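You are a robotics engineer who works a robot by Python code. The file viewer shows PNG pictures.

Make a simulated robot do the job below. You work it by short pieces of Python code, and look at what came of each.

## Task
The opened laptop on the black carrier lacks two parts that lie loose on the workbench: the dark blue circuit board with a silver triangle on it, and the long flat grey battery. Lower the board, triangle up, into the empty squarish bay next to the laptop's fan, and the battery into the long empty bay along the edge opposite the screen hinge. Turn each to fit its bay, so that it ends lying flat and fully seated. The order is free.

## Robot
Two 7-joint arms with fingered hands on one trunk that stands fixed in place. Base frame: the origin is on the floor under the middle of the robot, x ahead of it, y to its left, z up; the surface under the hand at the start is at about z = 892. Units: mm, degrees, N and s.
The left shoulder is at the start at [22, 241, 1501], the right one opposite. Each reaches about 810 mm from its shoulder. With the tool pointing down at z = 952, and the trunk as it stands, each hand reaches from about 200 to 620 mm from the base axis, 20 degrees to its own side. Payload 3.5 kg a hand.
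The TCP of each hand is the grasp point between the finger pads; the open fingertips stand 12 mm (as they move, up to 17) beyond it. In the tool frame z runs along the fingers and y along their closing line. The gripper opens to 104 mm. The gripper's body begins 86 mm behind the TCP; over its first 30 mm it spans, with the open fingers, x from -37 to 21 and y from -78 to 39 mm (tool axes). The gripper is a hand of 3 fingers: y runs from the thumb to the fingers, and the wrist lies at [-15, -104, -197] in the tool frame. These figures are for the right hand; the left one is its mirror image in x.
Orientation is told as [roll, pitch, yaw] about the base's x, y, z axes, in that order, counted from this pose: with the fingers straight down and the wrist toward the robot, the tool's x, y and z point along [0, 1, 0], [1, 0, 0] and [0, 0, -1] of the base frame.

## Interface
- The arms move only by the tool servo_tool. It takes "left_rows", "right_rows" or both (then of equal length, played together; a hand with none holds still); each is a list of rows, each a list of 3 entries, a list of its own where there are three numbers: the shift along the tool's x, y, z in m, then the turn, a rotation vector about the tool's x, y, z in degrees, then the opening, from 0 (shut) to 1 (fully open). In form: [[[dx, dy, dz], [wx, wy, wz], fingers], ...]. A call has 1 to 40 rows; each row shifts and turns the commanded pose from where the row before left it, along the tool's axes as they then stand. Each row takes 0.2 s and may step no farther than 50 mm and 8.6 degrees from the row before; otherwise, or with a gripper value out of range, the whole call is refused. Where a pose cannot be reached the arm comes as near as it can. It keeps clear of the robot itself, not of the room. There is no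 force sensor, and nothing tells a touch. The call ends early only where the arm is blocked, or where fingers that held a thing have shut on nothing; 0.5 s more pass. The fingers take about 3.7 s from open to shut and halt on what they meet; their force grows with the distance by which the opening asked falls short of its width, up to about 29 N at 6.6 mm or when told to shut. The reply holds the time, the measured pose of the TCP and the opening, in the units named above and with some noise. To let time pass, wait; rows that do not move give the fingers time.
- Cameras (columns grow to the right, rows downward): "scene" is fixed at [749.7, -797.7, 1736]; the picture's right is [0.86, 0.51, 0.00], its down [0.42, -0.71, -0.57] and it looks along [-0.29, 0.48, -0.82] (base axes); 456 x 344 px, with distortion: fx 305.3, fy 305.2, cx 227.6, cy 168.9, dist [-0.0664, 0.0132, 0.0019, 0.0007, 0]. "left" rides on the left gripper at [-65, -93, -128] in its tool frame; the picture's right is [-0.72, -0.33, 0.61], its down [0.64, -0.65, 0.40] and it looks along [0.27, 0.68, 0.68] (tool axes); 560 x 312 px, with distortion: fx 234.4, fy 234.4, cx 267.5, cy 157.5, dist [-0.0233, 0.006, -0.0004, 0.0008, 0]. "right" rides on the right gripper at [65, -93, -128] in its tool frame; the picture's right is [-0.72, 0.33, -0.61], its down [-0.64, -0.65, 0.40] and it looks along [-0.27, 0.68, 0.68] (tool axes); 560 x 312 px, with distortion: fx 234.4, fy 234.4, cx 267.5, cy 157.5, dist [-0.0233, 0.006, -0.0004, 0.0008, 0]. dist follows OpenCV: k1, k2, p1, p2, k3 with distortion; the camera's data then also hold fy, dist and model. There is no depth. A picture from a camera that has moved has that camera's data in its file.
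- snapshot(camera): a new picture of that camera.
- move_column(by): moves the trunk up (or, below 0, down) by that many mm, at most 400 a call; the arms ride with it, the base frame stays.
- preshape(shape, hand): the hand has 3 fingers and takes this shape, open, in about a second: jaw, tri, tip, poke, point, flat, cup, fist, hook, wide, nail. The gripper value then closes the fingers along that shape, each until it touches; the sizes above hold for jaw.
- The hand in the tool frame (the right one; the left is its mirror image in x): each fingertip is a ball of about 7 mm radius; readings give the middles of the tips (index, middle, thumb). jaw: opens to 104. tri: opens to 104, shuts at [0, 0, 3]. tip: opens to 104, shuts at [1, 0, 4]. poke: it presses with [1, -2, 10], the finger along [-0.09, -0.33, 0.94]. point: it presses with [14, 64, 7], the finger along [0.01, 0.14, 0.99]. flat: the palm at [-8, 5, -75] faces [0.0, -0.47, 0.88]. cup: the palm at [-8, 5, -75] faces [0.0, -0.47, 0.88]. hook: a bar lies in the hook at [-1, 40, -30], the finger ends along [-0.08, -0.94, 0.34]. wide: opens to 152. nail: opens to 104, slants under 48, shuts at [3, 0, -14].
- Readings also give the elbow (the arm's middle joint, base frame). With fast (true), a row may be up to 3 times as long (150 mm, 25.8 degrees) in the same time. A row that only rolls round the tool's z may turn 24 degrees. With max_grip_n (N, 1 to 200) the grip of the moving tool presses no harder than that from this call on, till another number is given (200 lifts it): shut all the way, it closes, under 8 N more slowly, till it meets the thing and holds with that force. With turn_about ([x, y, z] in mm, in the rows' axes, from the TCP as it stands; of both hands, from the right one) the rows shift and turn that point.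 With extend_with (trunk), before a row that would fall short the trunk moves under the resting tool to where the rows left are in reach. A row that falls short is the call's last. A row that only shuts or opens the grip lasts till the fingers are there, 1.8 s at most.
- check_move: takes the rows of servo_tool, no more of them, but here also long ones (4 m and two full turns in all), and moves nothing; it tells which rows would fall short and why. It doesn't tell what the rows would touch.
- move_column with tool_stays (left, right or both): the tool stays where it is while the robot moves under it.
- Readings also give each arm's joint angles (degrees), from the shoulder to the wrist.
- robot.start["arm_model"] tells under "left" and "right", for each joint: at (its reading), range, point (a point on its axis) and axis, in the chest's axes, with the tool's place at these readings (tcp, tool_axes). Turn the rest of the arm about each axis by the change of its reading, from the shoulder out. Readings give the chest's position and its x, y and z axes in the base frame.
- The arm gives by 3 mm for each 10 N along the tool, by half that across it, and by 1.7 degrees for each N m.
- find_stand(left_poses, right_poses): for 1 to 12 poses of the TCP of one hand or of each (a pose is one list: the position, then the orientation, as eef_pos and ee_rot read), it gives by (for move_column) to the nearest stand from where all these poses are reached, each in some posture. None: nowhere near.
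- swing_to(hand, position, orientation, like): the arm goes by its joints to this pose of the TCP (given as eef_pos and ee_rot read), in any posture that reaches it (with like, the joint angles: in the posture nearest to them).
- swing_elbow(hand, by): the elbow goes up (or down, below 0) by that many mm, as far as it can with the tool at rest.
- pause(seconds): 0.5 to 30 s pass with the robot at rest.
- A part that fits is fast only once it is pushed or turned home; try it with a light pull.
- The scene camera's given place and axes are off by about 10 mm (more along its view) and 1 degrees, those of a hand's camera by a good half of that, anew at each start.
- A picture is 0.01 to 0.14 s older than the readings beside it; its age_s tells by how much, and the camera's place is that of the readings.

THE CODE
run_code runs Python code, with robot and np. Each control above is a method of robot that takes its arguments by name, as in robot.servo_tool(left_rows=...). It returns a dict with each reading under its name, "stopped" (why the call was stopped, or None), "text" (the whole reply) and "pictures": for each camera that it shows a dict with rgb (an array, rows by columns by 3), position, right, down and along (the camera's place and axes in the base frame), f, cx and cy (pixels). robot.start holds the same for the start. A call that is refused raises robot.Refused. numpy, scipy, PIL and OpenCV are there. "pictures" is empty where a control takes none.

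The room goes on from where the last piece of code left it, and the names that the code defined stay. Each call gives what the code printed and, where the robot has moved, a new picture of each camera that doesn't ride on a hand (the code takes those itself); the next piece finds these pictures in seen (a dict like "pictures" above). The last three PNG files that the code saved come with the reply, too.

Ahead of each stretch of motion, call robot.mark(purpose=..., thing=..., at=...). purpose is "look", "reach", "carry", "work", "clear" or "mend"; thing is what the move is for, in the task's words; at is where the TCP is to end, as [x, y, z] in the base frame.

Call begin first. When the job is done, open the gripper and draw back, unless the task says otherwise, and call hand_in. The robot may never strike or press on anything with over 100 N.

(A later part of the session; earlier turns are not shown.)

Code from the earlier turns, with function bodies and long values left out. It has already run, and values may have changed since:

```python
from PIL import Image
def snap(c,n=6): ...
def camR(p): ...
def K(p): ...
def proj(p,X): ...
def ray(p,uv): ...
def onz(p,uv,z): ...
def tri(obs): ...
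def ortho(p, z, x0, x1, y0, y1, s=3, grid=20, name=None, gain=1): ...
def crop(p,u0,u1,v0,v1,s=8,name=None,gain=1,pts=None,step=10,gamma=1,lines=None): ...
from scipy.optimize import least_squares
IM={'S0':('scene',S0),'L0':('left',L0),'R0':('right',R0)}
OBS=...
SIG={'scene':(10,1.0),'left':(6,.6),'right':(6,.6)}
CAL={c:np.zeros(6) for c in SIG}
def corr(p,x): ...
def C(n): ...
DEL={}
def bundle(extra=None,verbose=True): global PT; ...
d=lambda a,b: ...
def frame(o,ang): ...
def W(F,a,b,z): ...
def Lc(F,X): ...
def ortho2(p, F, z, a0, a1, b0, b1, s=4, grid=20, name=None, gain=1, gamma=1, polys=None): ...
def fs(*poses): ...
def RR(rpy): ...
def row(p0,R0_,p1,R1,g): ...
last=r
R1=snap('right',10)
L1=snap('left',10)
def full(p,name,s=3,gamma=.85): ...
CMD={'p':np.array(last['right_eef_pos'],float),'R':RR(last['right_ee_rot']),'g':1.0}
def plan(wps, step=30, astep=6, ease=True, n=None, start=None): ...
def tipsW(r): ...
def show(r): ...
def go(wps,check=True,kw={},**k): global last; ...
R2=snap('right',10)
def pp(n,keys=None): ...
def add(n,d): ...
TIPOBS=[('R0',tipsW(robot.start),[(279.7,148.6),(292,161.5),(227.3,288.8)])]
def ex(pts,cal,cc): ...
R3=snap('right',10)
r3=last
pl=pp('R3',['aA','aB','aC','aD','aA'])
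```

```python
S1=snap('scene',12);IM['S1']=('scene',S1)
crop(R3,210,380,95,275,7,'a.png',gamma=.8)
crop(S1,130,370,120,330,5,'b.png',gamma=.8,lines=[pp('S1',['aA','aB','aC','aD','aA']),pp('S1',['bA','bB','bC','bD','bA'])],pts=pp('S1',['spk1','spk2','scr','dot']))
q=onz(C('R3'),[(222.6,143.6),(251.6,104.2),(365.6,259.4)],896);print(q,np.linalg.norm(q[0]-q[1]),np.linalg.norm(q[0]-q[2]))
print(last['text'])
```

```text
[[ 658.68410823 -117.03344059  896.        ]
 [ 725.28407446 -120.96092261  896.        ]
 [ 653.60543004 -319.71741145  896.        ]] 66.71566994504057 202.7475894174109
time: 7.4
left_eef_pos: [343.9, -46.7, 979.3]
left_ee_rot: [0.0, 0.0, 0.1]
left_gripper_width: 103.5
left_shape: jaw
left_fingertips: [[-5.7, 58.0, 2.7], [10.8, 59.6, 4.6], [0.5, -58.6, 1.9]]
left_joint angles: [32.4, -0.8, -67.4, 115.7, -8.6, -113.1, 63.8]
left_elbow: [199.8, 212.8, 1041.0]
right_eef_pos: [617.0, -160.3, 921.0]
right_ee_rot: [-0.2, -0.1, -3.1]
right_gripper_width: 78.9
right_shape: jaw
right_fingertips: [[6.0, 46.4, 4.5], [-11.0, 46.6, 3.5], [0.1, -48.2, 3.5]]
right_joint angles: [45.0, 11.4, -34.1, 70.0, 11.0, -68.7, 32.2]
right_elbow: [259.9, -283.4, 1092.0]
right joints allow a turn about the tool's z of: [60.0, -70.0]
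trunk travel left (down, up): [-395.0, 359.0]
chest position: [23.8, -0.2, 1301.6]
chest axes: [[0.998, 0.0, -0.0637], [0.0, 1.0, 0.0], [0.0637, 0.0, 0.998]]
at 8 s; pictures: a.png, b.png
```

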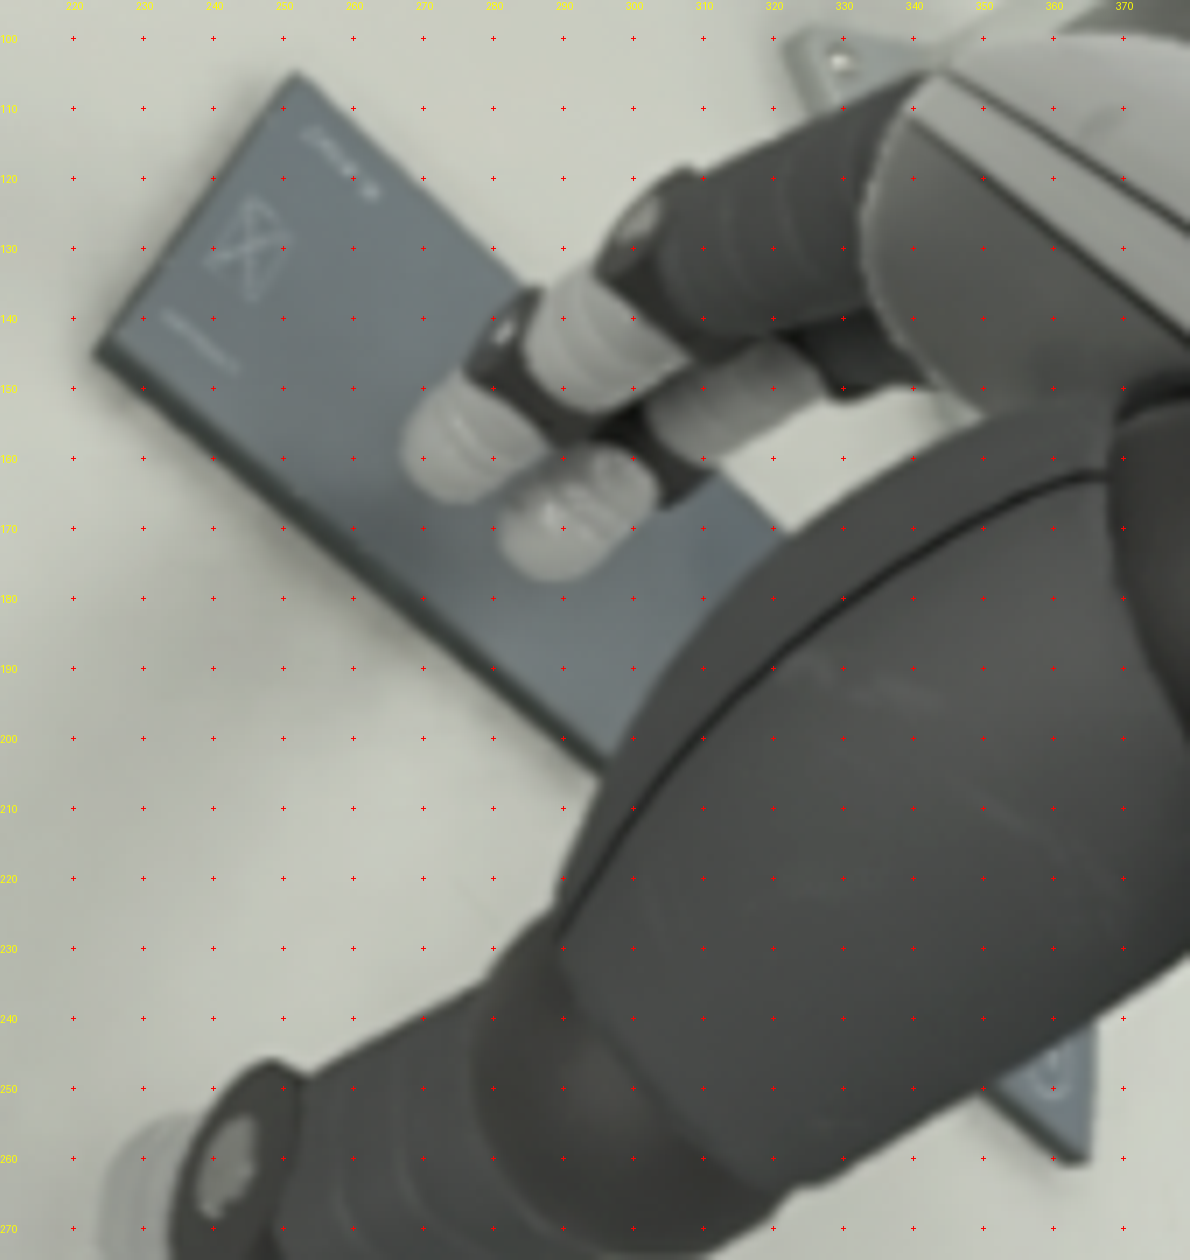

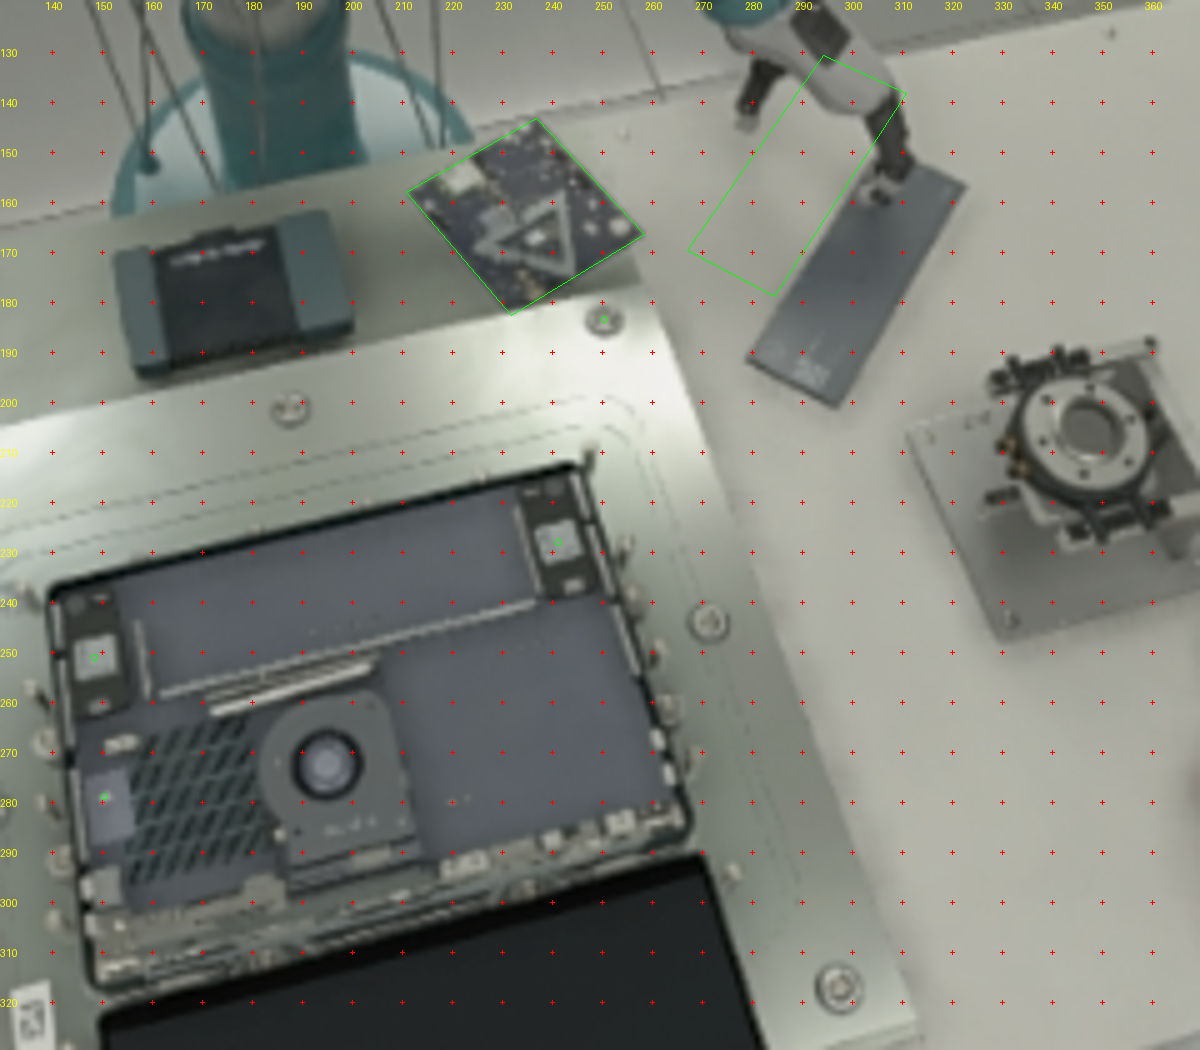

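```python
R3b=snap('right',10)
print('diff',np.abs(R3b['rgb'][95:275,210:380].astype(float)-R3['rgb'][95:275,210:380]).max())
q2=onz(C('S1'),[(323.0,156.6),(297.0,200.6),(278.5,191.0)],896);print(q2)
print(tri([(C('S1'),np.array((323.0,156.6))),(C('R3'),np.array((251.6,104.2)))]),tri([(C('S1'),np.array((278.5,191.0))),(C('R3'),np.array((365.6,259.4)))]))
FA=frame([688.6,-219.4],-1.5)
rect=lambda a,b,ca=0,cb=0:[(ca+a,cb+b),(ca+a,cb-b),(ca-a,cb-b),(ca-a,cb+b),(ca+a,cb+b)]
def stack(ims,name,horiz=False):
    if horiz: I=Image.new('RGB',(sum(i.width for i in ims),max(i.height for i in ims)))
    else: I=Image.new('RGB',(max(i.width for i in ims),sum(i.height for i in ims)))
    x=0
    for i in ims:
        I.paste(i,(x,0) if horiz else (0,x));x+=i.width if horiz else i.height
    I.save(name)
stack([ortho2(C(n),FA,896,-50,50,-120,120,5,20,polys=[rect(32.2,101)]) for n in['S1','R3']],'a.png')
rows,_=plan([([688.6,-218,920],[0,0,-1.5],.76),([688.6,-218,899],[0,0,-1.5],.76),([688.6,-218,940],[0,0,-1.5],.76)])
print(robot.check_move(right_rows=rows)['text'])
```

```text
diff 5.0
[[ 721.29379381 -116.72571263  896.        ]
 [ 711.05175    -317.68906844  896.        ]
 [ 646.88851719 -315.70721693  896.        ]]
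(array([ 721.22223695, -120.01790459,  899.51281545]), [array([-0.1,  0.1]), array([-0. , -0.4])]) (array([ 649.19621669, -316.1873195 ,  898.65415894]), [array([0.7, 0. ]), array([0.3, 2.2])])
every row is in reach
right fingertips at the last pose, as now bent (base frame): [[735.0, -214.0, 936.0], [735.0, -231.0, 936.0], [641.0, -217.0, 937.0]]
at 8 s; pictures: scene, a.png
```

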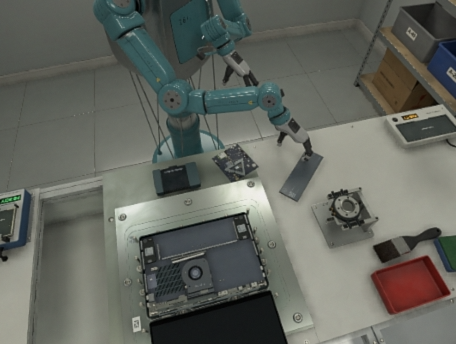

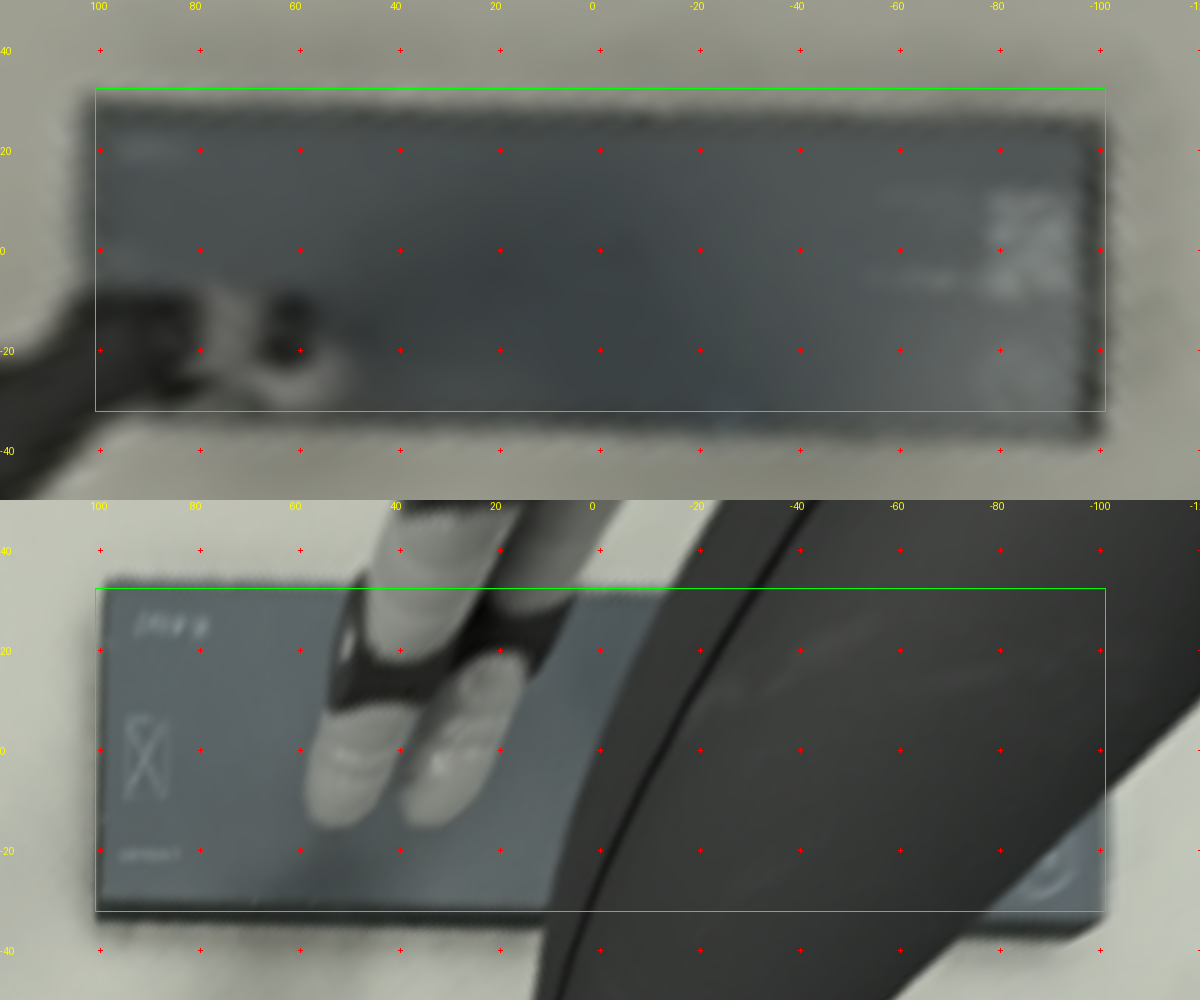

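```python
def bundle(extra=None,verbose=True,dsig=(.7,.12),only=None):
    global PT
    names=[n for n in OBS if len(OBS[n])>=2 or n in PT];cams=list(SIG);ims=[n for n in IM if IM[n][0]!='scene']
    x0=np.r_[np.concatenate([CAL[c] for c in cams]),np.concatenate([DEL.get(n,np.zeros(6)) for n in ims]),np.concatenate([PT[n] if n in PT else tri([(C(i),np.array(uv)) for i,uv in OBS[n].items()])[0] for n in names])]
    o=18+6*len(ims)
    def f(x,ret=False):
        cal={c:x[6*i:6*i+6] for i,c in enumerate(cams)};dl={n:x[18+6*i:24+6*i] for i,n in enumerate(ims)}
        pts={n:x[o+3*i:o+3*i+3] for i,n in enumerate(names)};res=[];rr={}
        cc={}
        for i,(c,p) in IM.items():
            q=corr(p,cal[c]+dl.get(i,0));cc[i]=q;ns=[n for n in names if i in OBS[n]]
            if not ns: continue
            e=proj(q,[pts[n] for n in ns])-np.array([OBS[n][i] for n in ns]);res.append(e.ravel()/.35)
            if ret:
                for n,ee in zip(ns,e): rr.setdefault(n,{})[i]=np.round(ee,1).tolist()
        for c in cams: res.append(cal[c]/np.repeat(SIG[c],3)*1.5)
        for n in ims: res.append(dl[n]/np.repeat(dsig,3))
        if extra: res.append(np.atleast_1d(extra(pts,cal,cc)))
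        if ret: return cal,dl,pts,rr
        return np.concatenate(res)
    s=least_squares(f,x0,loss='soft_l1',f_scale=2,max_nfev=25);cal,dl,PT,rr=f(s.x,True);CAL.update(cal);DEL.update(dl)
    cov=np.linalg.pinv(s.jac.T@s.jac);sd=np.sqrt(np.diag(cov))
    print('cost',s.cost)
    for i,c in enumerate(cams): print(c,np.round(cal[c],2),np.round(sd[6*i:6*i+6],2))
    for n in ims: print(n,np.round(dl[n],2))
    if verbose:
        for i,n in enumerate(names):
            if only is None or n in only: print(n,np.round(PT[n],1),np.round(sd[o+3*i:o+3*i+3],1),rr[n])
add('R3',{'nA':(223.6,142.8),'nB':(251.8,104.2),'nD':(365.6,258.6)})
add('S1',{'nB':(323.0,156.6),'nC':(297.0,200.6),'nD':(278.9,190.6)})
PT['nA']=q[0];PT['nC']=q2[1]
TIPOBS.append(('R3',tipsW(r3),[(274.8,158.4),(288.5,169.7),(234.8,269)]))
def ex(pts,cal,cc):
    e=[((proj(cc[n],X)-np.array(uv))/1.0).ravel() for n,X,uv in TIPOBS]
    z=np.array([pts[k][2] for k in['aA','aB','aC','aD','nA','nB','nC','nD']]);e.append((z-z.mean())/.3)
    z=np.array([pts[k][2] for k in['bA','bB','bC','bD']]);e.append((z-z.mean())/.6)
    D=lambda a,b:np.linalg.norm(pts[a]-pts[b])
    for L in ([D(p+'A',p+'B') for p in 'an']+[D(p+'C',p+'D') for p in 'an'],[D(p+'A',p+'D') for p in 'an']+[D(p+'C',p+'B') for p in 'an'],[D(p+'A',p+'C') for p in 'an']+[D(p+'D',p+'B') for p in 'an']):
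        e.append((np.array(L)-np.mean(L))/.4)
    return np.concatenate(e)
bundle(ex,only=['aA','aB','aC','aD','nA','nB','nC','nD','bA','bB','bC','bD','mat','riv','t1','spk1','spk2'])
print(d('nA','nB'),d('nB','nC'));cn=np.mean([PT['n'+k] for k in 'ABCD'],0);v=PT['nA']+PT['nB']-PT['nC']-PT['nD'];print(cn,np.degrees(np.arctan2(v[1],v[0]))-90)
```

```text
cost 78.53812515632144
scene [-1.52  9.18 -8.11  0.65 -0.13 -1.07] [4.52 5.01 2.9  0.28 0.26 0.22]
left [-0.38 -1.18  2.83 -0.06  0.14  0.47] [1.71 1.42 1.31 0.19 0.19 0.21]
right [-0.85 -1.8  -0.99  0.67 -0.57 -0.41] [0.64 0.81 1.15 0.18 0.16 0.16]
L0 [-0.12 -0.18  0.5  -0.05  0.07 -0.02]
R0 [ 0.05  0.27  0.02  0.04 -0.07  0.06]
R1 [-0.02 -0.16  0.07 -0.03 -0.   -0.05]
L1 [ 0.11  0.15 -0.4   0.04 -0.06  0.06]
R2 [ 0.47 -0.22  0.67 -0.03 -0.05  0.02]
R3 [-0.53  0.06 -0.84  0.07  0.08 -0.06]
bA [ 438.8 -212.2  891.7] [0.9 0.9 1.3] {'S0': [0.1, 0.2], 'L0': [-0.2, -0.5], 'R0': [-0.1, -0.2], 'R1': [-0.1, -0.0], 'L1': [0.2, -0.0], 'R2': [-0.1, 0.1]}
bB [ 549.7 -262.6  891.9] [1.2 0.9 1.3] {'S0': [-0.0, -0.0], 'L0': [-0.0, -0.3], 'R0': [0.1, -0.0], 'R1': [-0.2, 0.4], 'L1': [-0.1, -0.2], 'R2': [-0.3, -0.1]}
bC [ 504.2 -362.4  891.9] [1.2 1.  1.4] {'S0': [0.6, 0.1], 'L0': [0.4, 0.2], 'R0': [0.2, -0.3], 'R1': [-0.1, 0.1]}
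bD [ 392.7 -311.6  891.4] [0.9 0.9 1.4] {'S0': [-0.3, -0.1], 'L0': [0.1, 0.0], 'R0': [-0.3, -0.0], 'R1': [-0.0, -0.0], 'R2': [0.2, -0.1]}
t1 [ 486.  -260.5  897. ] [1.  0.9 1.4] {'S0': [-0.2, 0.1], 'L0': [-0.4, 0.1], 'R0': [0.2, 0.2], 'R1': [-0.2, -0.2], 'L1': [-0.1, -0.1], 'R2': [0.1, 0.4]}
riv [ 497.8 -193.3  890.3] [1.1 0.9 1.4] {'S0': [0.1, -0.1], 'L0': [0.1, 0.1], 'R0': [0.1, -0.1], 'R1': [-0.1, 0.1], 'L1': [-0.1, -0.0], 'R2': [0.0, 0.0]}
aA [593.1 -61.4 896.3] [1.4 1.1 1.3] {'S0': [-0.1, 0.0], 'L0': [0.1, -0.3], 'R0': [0.0, 0.1], 'L1': [-0.5, 0.5]}
aB [657.2 -64.8 896.4] [1.6 1.2 1.3] {'S0': [-0.1, -0.0], 'L0': [0.6, -0.1], 'R0': [-0.0, 0.2], 'L1': [0.3, -0.3]}
aC [ 645.1 -266.5  896.2] [1.4 1.1 1.3] {'S0': [-0.2, -0.2], 'L0': [-0.0, -0.0], 'R0': [-0.1, -0.2], 'R1': [0.1, -0.2], 'R2': [-0.0, 0.0]}
aD [ 581.  -262.7  896.2] [1.2 1.  1.3] {'S0': [0.4, -0.4], 'L0': [-0.1, 0.2], 'R0': [-0.1, -0.2], 'R1': [-0.0, -0.1], 'R2': [0.4, 0.1]}
mat [ 466.3 -196.1  890. ] [1.1 0.9 1.4] {'L0': [-0.0, -0.0], 'R0': [0.1, -0.3], 'R1': [0.4, -0.1], 'L1': [0.2, 0.1], 'R2': [-0.3, 0.1]}
spk1 [ 615.8 -508.7  953.9] [1.6 1.3 1.8] {'S0': [-0.2, 0.1], 'R0': [-0.0, -0.1]}
spk2 [ 435.4 -688.   953.7] [1.7 1.7 1.9] {'S0': [-0.3, 0.0], 'R0': [-0.1, -0.2]}
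nA [ 659.9 -116.9  896.1] [1.1 0.7 1.3] {'R3': [0.3, -0.1]}
nB [ 724.3 -120.4  896.4] [1.3 0.9 1.3] {'R3': [-0.6, -0.2], 'S1': [-0.1, 0.0]}
nD [ 650.7 -318.5  896.4] [1.1 1.1 1.3] {'R3': [-0.1, 0.7], 'S1': [0.2, 0.7]}
nC [ 714.6 -321.7  896.3] [1.4 1.2 1.3] {'S1': [0.4, 0.4]}
64.4 201.5
[ 687.37300354 -219.36604016  896.32290298] -2.6828176768982672
at 8 s; pictures: none, as the robot has not moved
```

```python
X,e=tri([(C('S0'),np.array((346.5,206))),(C('R0'),np.array((268,64))),(C('R2'),np.array((362,36)))]);print(X,e)
print(onz(C('S0'),[(327,196),(327,219),(329,208),(360,188)],X[2]-15),onz(C('S0'),[(310.5,206),(330,248)],897))
if X[0]>790:
    robot.mark(purpose='reach',thing='long flat grey battery',at=[687,-218,901])
    go([([680,-212,920],[0,0,-2.7],.76),([687.8,-218,910],[0,0,-2.7],.76)],step=20)
    R4=snap('right',10);IM['R4']=('right',R4);r4=last
    crop(R4,80,400,80,312,4,'a.png',step=20,lines=[pp('R4',['nA','nB','nC','nD','nA'])],pts=proj(C('R4'),tipsW(last)))
```

```text
[ 841.55187152 -329.96755785 1002.46634219] [array([ 0.3, -0.4]), array([0.3, 0.3]), array([-0.3,  0.5])]
[[ 785.1439659  -318.8532721   987.46634219]
 [ 809.32126848 -385.53572543  987.46634219]
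 [ 802.80853833 -351.68923668  987.46634219]
 [ 859.12027201 -246.96523885  987.46634219]] [[ 756.47664281 -318.28079764  897.        ]
 [ 854.6145174  -415.52573648  897.        ]]
t 9.2 stopped None pos [686.9, -219.5, 910.5] cmd [ 687.8 -218.   910. ] rot [0.0, 0.1, -2.6] w 78.9
  tips [[6.0, 46.4, 4.5], [-11.0, 46.6, 3.5], [0.1, -48.2, 3.5]] z [905.9 906.9 907.1] q [60.9, 6.9, -31.1, 32.1, 19.6, -49.0, 16.6] elb [309.9, -263.8, 1159.3] chest [23.8, -0.4, 1301.5]
at 9 s; pictures: scene, a.png
```

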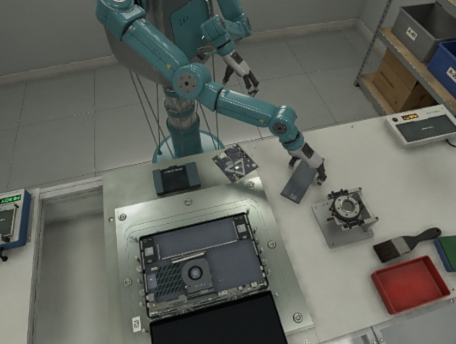

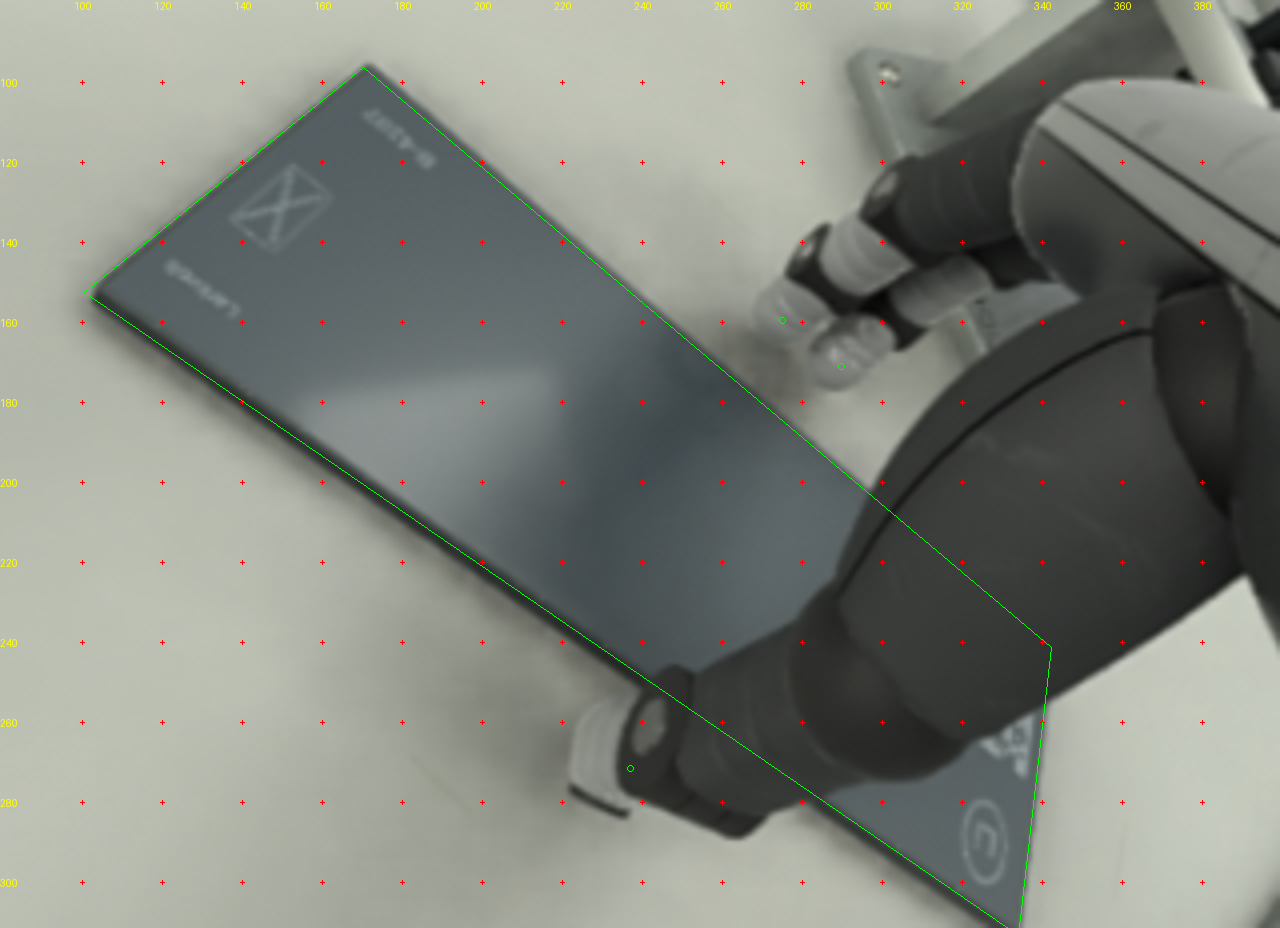

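```python
go([([688.2,-218,900.5],[0,0,-2.7],.72)],step=4)
R5=snap('right',8);IM['R5']=('right',R5);r5=last
crop(R5,80,400,60,312,4,'a.png',step=20,lines=[pp('R5',['nA','nB','nC','nD','nA'])],pts=proj(C('R5'),tipsW(last)))
```

```text
t 10.0 stopped None pos [689.1, -218.6, 904.3] cmd [ 688.2 -218.   900.5] rot [0.0, -0.3, -2.7] w 74.0
  tips [[6.2, 44.2, 3.6], [-11.0, 43.8, 2.9], [0.6, -44.8, 2.8]] z [900.9 901.6 901.3] q [62.0, 5.7, -31.1, 27.4, 19.6, -45.7, 15.8] elb [314.9, -256.1, 1163.9] chest [22.0, 0.3, 1302.5]
at 10 s; pictures: scene, a.png
```

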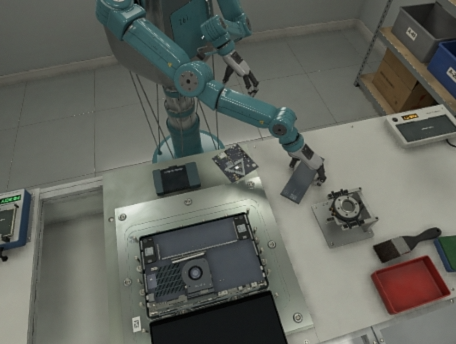

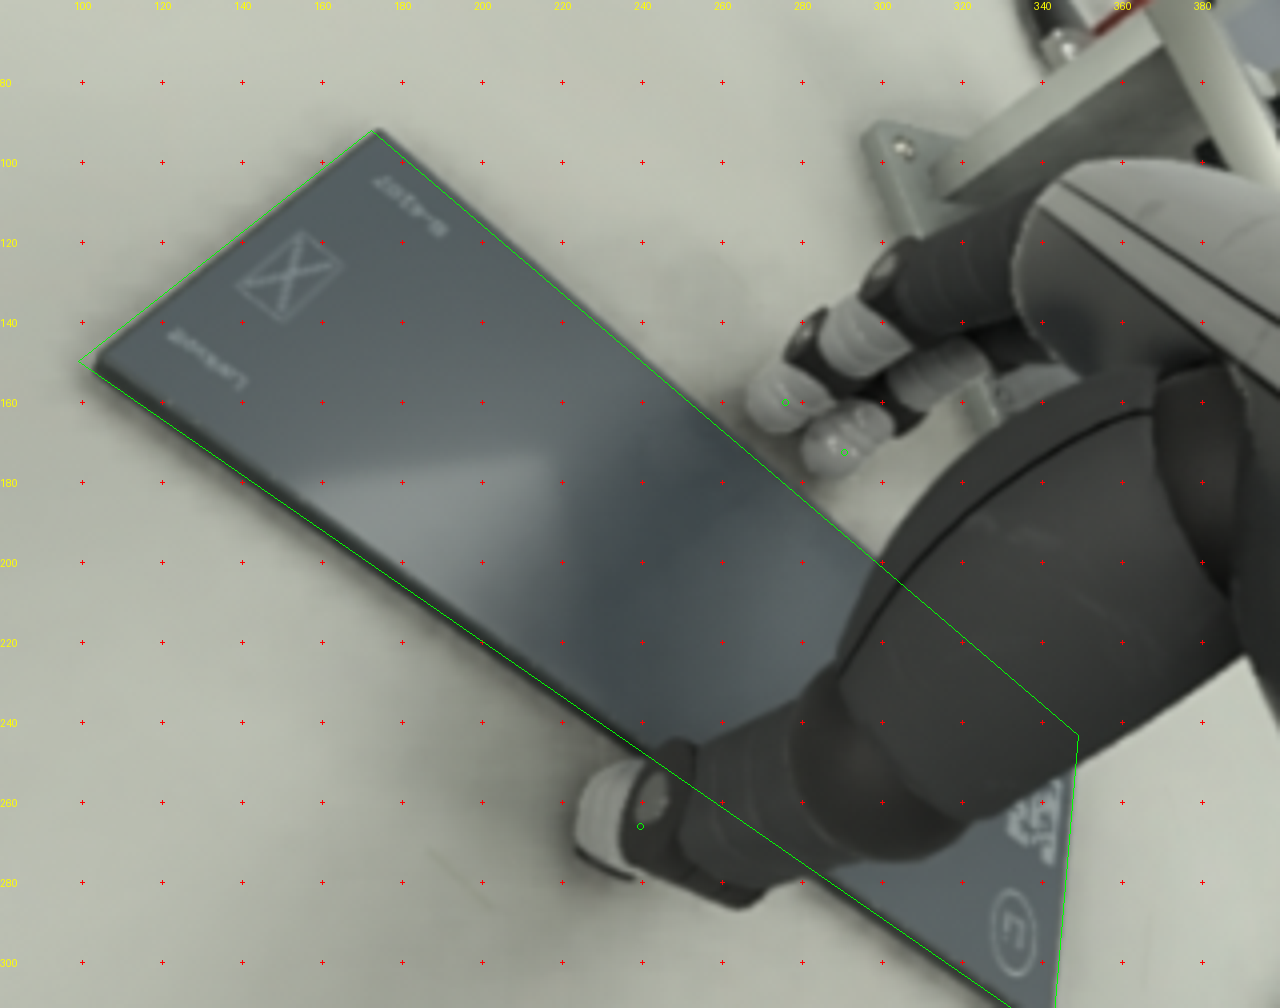

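```python
def grip(g,n=None,extra=0,pre=[]):
    global last
    kw={'max_grip_n':n} if n else {}
    r=robot.servo_tool(right_rows=pre+[[[0,0,0],[0,0,0],g]]*(1+extra),**kw);last=r;CMD['g']=g;show(r)
    if r['stopped']: print(r['text'])
    return r
rows,end=plan([([688.2,-218,902],[0,0,-2.7],.68)],n=1);CMD.update(end)
r=grip(0,15,pre=rows);print(r['text'])
R6=snap('right',8);IM['R6']=('right',R6);r6=last
crop(R6,80,400,60,312,4,'a.png',step=20,lines=[pp('R6',['nA','nB','nC','nD','nA'])],pts=proj(C('R6'),tipsW(last)))
```

```text
t 10.8 stopped None pos [689.1, -218.3, 903.8] cmd [ 688.2 -218.   902. ] rot [-0.1, 0.0, -2.7] w 59.8
  tips [[6.6, 36.3, 4.8], [-10.8, 35.7, 4.3], [0.2, -36.9, 2.6]] z [899.  899.5 901.2] q [62.0, 5.8, -31.0, 27.9, 19.7, -46.3, 15.7] elb [314.9, -256.1, 1163.9] chest [22.3, 0.3, 1302.4]
time: 10.8
left_eef_pos: [343.5, -46.7, 979.3]
left_ee_rot: [0.0, 0.0, 0.1]
left_gripper_width: 103.5
left_shape: jaw
left_fingertips: [[-5.7, 58.0, 2.7], [10.8, 59.6, 4.6], [0.5, -58.6, 1.9]]
left_joint angles: [32.4, -0.8, -67.4, 115.7, -8.6, -113.0, 63.8]
left_elbow: [199.8, 212.8, 1041.0]
right_eef_pos: [689.1, -218.3, 903.8]
right_ee_rot: [-0.1, 0.0, -2.7]
right_gripper_width: 59.8
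right_shape: jaw
right_fingertips: [[6.6, 36.3, 4.8], [-10.8, 35.7, 4.3], [0.2, -36.9, 2.6]]
right_joint angles: [62.0, 5.8, -31.0, 27.9, 19.7, -46.3, 15.7]
right_elbow: [314.9, -256.1, 1163.9]
right joints allow a turn about the tool's z of: [20.0, -10.0]
trunk travel left (down, up): [-395.0, 359.0]
chest position: [22.3, 0.3, 1302.4]
chest axes: [[0.998, 0.0, -0.0632], [0.0, 1.0, 0.0], [0.0632, 0.0, 0.998]]
at 11 s; pictures: scene, a.png
```

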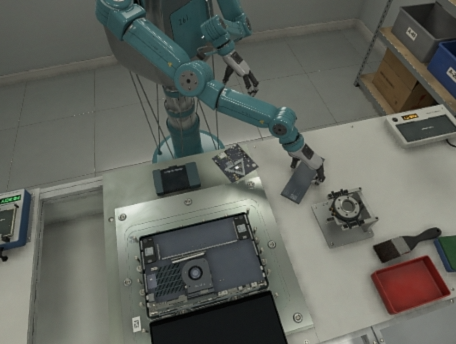

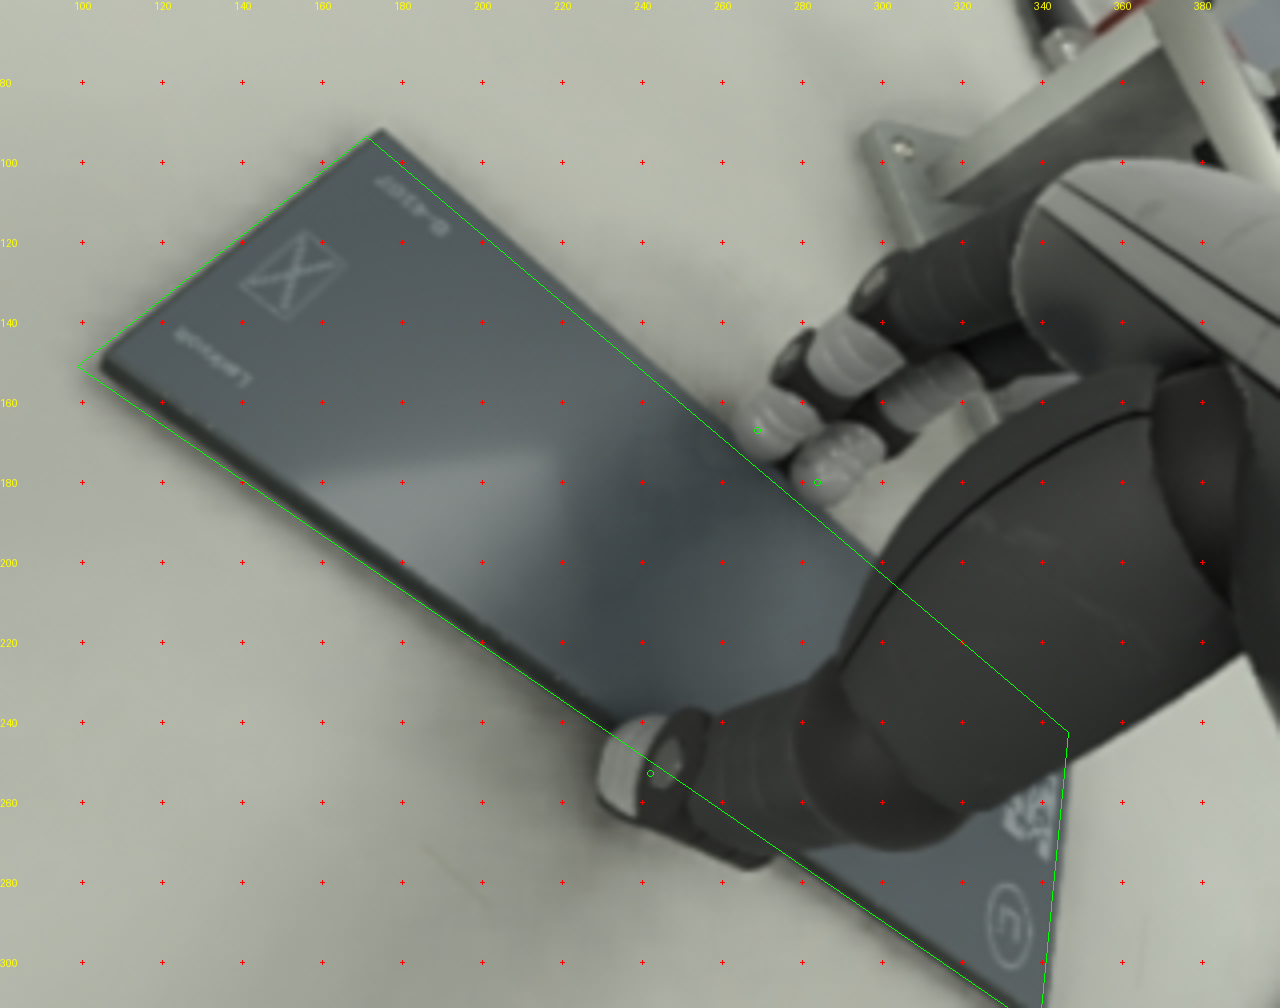

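```python
robot.mark(purpose='carry',thing='long flat grey battery',at=[523,-592,968])
go([([686,-220,935],[0,0,-2.7],0)],step=8)
R7=snap('right',8);IM['R7']=('right',R7);r7=last
crop(R7,80,400,60,312,4,'a.png',step=20,pts=proj(C('R7'),tipsW(last)))
S2=snap('scene',8);crop(S2,250,350,120,215,10,'b.png')
```

```text
time: 11.9
left_eef_pos: [343.9, -46.7, 979.3]
left_ee_rot: [0.0, 0.0, 0.1]
left_gripper_width: 103.5
left_shape: jaw
left_fingertips: [[-5.7, 58.0, 2.7], [10.8, 59.6, 4.6], [0.5, -58.6, 1.9]]
left_joint angles: [32.4, -0.8, -67.4, 115.7, -8.6, -113.1, 63.8]
left_elbow: [199.8, 212.8, 1041.0]
right_eef_pos: [686.2, -220.3, 924.6]
right_ee_rot: [-0.2, 0.0, -2.7]
right_gripper_width: 41.3
right_shape: jaw
right_fingertips: [[6.0, 25.1, 3.8], [-11.5, 27.9, 3.7], [0.8, -26.9, 2.5]]
right_joint angles: [59.9, 8.3, -30.8, 37.4, 19.2, -52.7, 17.5]
right_elbow: [304.5, -268.3, 1153.2]
right joints allow a turn about the tool's z of: [30.0, -20.0]
trunk travel left (down, up): [-396.0, 358.0]
chest position: [22.7, -0.1, 1302.8]
chest axes: [[0.998, 0.0, -0.0636], [0.0, 1.0, 0.0], [0.0636, 0.0, 0.998]]
stopped in row 4 (right hand): the held thing left the tool; the commanded pose is now the measured one
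t 11.9 stopped stopped in row 4 (right hand): the held thing left the tool; the commanded pose is now the measured one pos [686.2, -220.3, 924.6] cmd [ 686.2 -220.3  924.6] rot [-0.2, 0.0, -2.7] w 41.3
  tips [[6.0, 25.1, 3.8], [-11.5, 27.9, 3.7], [0.8, -26.9, 2.5]] z [920.8 920.9 922.1] q [59.9, 8.3, -30.8, 37.4, 19.2, -52.7, 17.5] elb [304.5, -268.3, 1153.2] chest [22.7, -0.1, 1302.8]
at 13 s; pictures: scene, a.png, b.png
```

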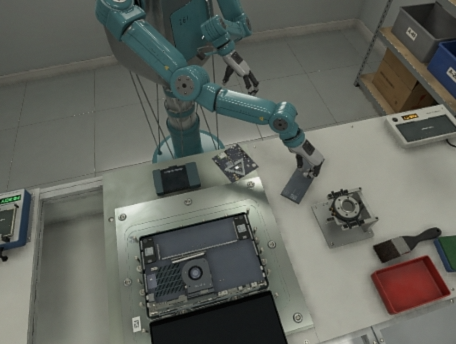

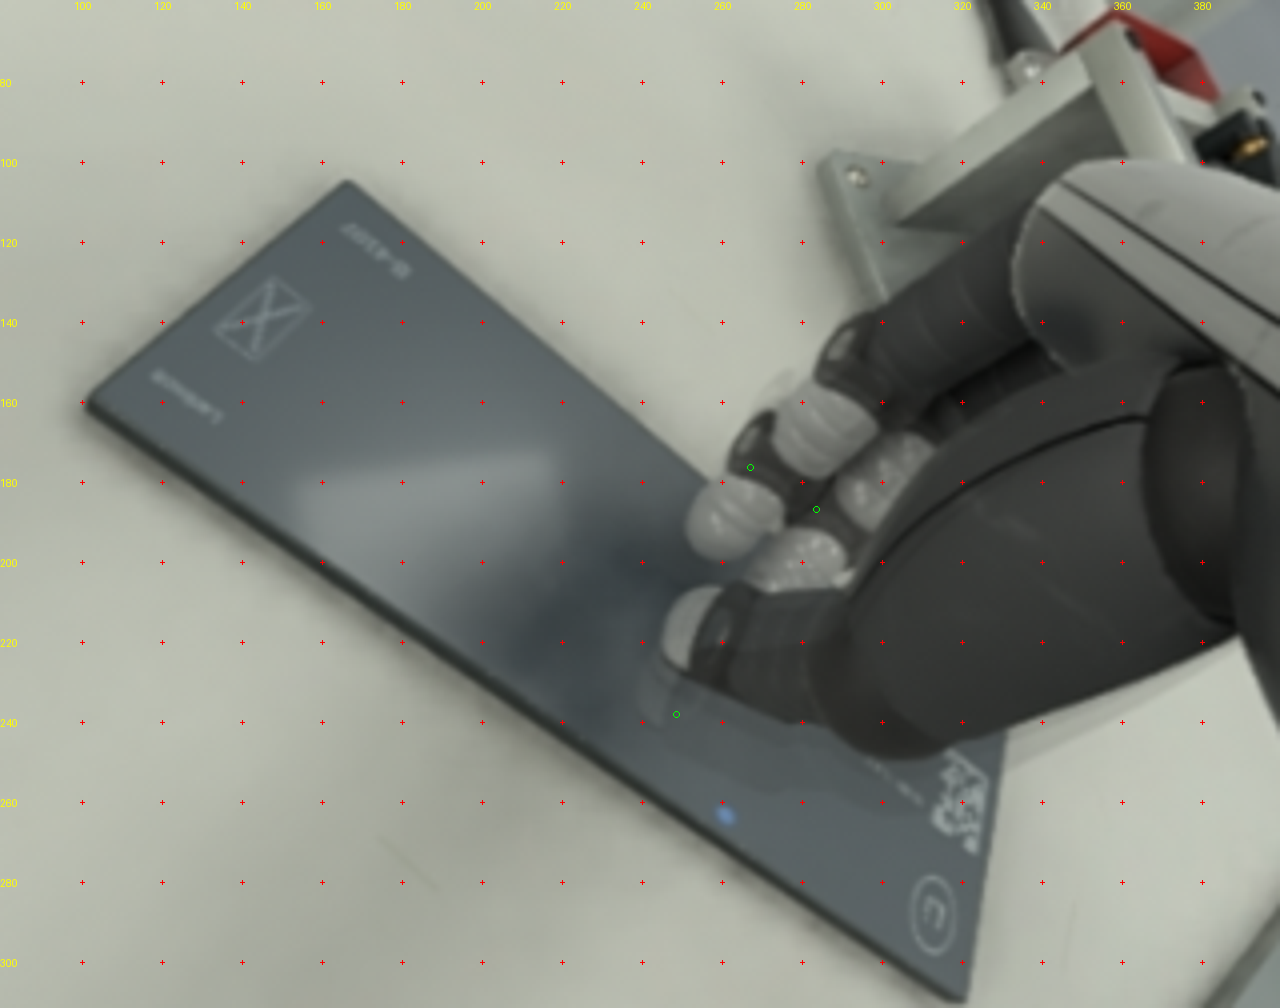

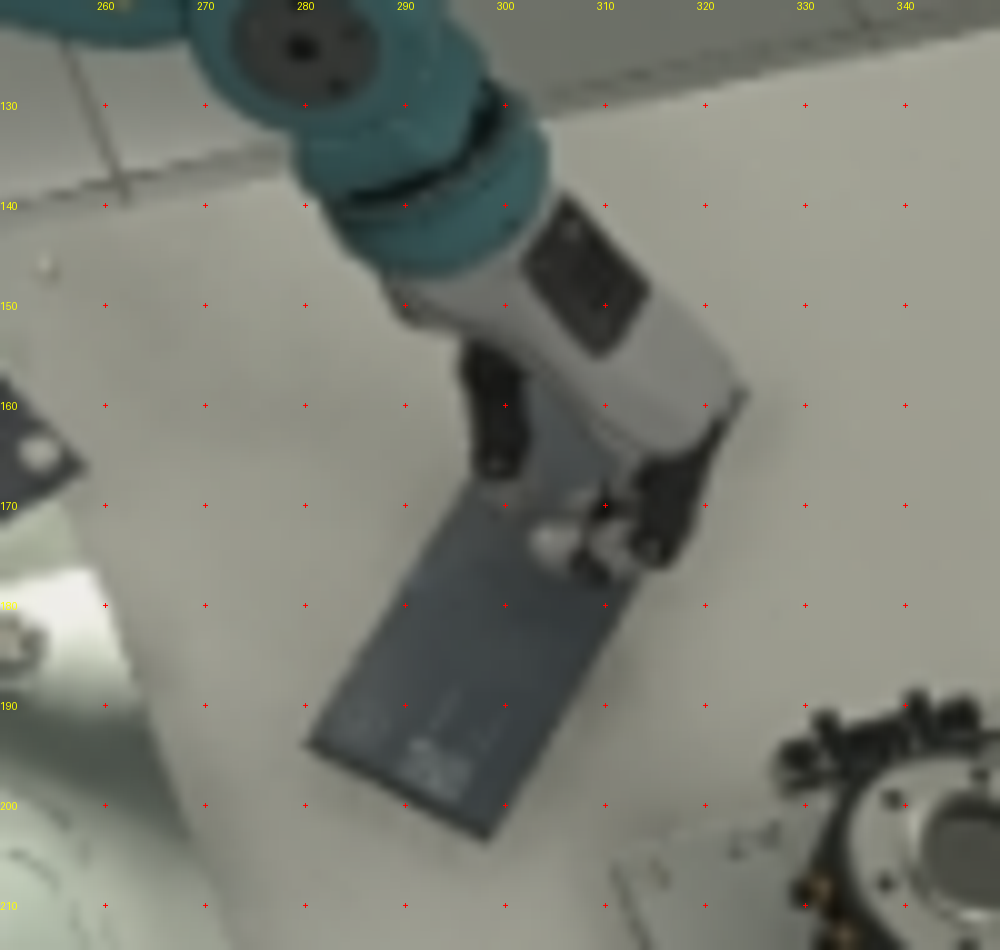

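```python
R8=snap('right',8);IM['R8']=('right',R8);IM['S2']=('scene',S2)
for n,uv in [('R3',[(223.6,142.8),(251.8,104.2),(245,130),(329.5,103.3)]),('R4',[(102.5,151.5),(171.5,95),(149.5,131.3),(302,97.7)]),('R5',[(103.5,148.3),(173.7,91),(151.7,128.2),(305.3,96.3)]),('R6',[(104.5,148),(174.5,91),(152.7,128),(305.2,96.3)]),('R7',[(100.5,158.5),(166.3,104),(145,139),(293.5,103.5)])]:
    print(n,np.round(onz(C(n),uv,898.4)[:,:2],1).tolist(),np.round(IM[n][1]['position'],1))
print(onz(C('S1'),[(323.0,156.6),(297.0,200.6),(278.9,190.6)],896.3)-onz(C('S1'),[(324.4,158.8),(298.6,203),(280.2,193.2)],896.3))
def toolcam(n,r):
    q=dict(C(n));Rt=RR(r['right_ee_rot']);q['position']=(q['position']-np.array(r['right_eef_pos']))@Rt
    for k in['right','down','along']:q[k]=q[k]@Rt
    return q
TC=toolcam('R0',robot.start)
def onx(p,uv,x):
    d_=ray(p,uv);t=(x-p['position'][0])/d_[:,0];return p['position']+d_*t[:,None]
print('open nail',onx(TC,[(221.5,303.5),(224,300)],0),'disc',onx(TC,[(238.5,265.5)],9.5))
print('79 nail',onx(TC,[(229,280)],0),'disc',onx(TC,[(242,261)],9.5),'finger dip',onx(TC,[(281.5,142)],13.5),'pip',onx(TC,[(300.5,126.5)],14.5))
print('60 disc',onx(TC,[(246,250)],9.5),'finger dip',onx(TC,[(277,149)],14),'pip',onx(TC,[(297.5,131.5)],15))
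stack([crop(p,205,315,120,312,5,gamma=.7) for p in [R4,R5,R6]],'a.png',True)
crop(R8,80,400,60,312,4,'b.png',step=20,gamma=.8)
```

```text
R3 [[657.7, -116.4], [722.2, -120.6], [686.2, -127.3], [850.8, -224.0]] [ 529.2  -90.2 1048.7]
R4 [[660.1, -117.6], [724.2, -120.7], [688.2, -127.5], [855.3, -224.4]] [ 598.5 -148.4 1038.5]
R5 [[661.0, -118.3], [724.0, -120.9], [688.4, -127.9], [853.4, -223.6]] [ 600.5 -147.9 1029.5]
R6 [[662.1, -118.1], [726.5, -121.0], [690.2, -128.2], [856.6, -225.3]] [ 600.3 -148.2 1032.8]
R7 [[661.4, -119.1], [725.2, -122.5], [689.3, -129.2], [853.9, -225.1]] [ 598.3 -150.2 1052.1]
[[-7.38415508e+00  6.43186959e+00  1.13686838e-13]
 [-7.58545714e+00  5.28645652e+00  0.00000000e+00]
 [-7.51072198e+00  6.54086591e+00  0.00000000e+00]]
open nail [[  0.         -66.98641116   2.76425518]
 [  0.         -65.18125474   1.59786948]] disc [[  9.5        -52.29853765 -17.18968534]]
79 nail [[  0.         -54.22998881   5.33479621]] disc [[  9.5        -50.05832167 -18.90948191]] finger dip [[ 13.5         48.73021379 -13.07493744]] pip [[ 14.5         50.7213125  -35.00969029]]
60 disc [[  9.5        -43.87968916 -18.45713706]] finger dip [[ 14.          40.2548026  -11.73276251]] pip [[ 15.          44.2988691  -34.35720117]]
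at 13 s; pictures: a.png, b.png
```

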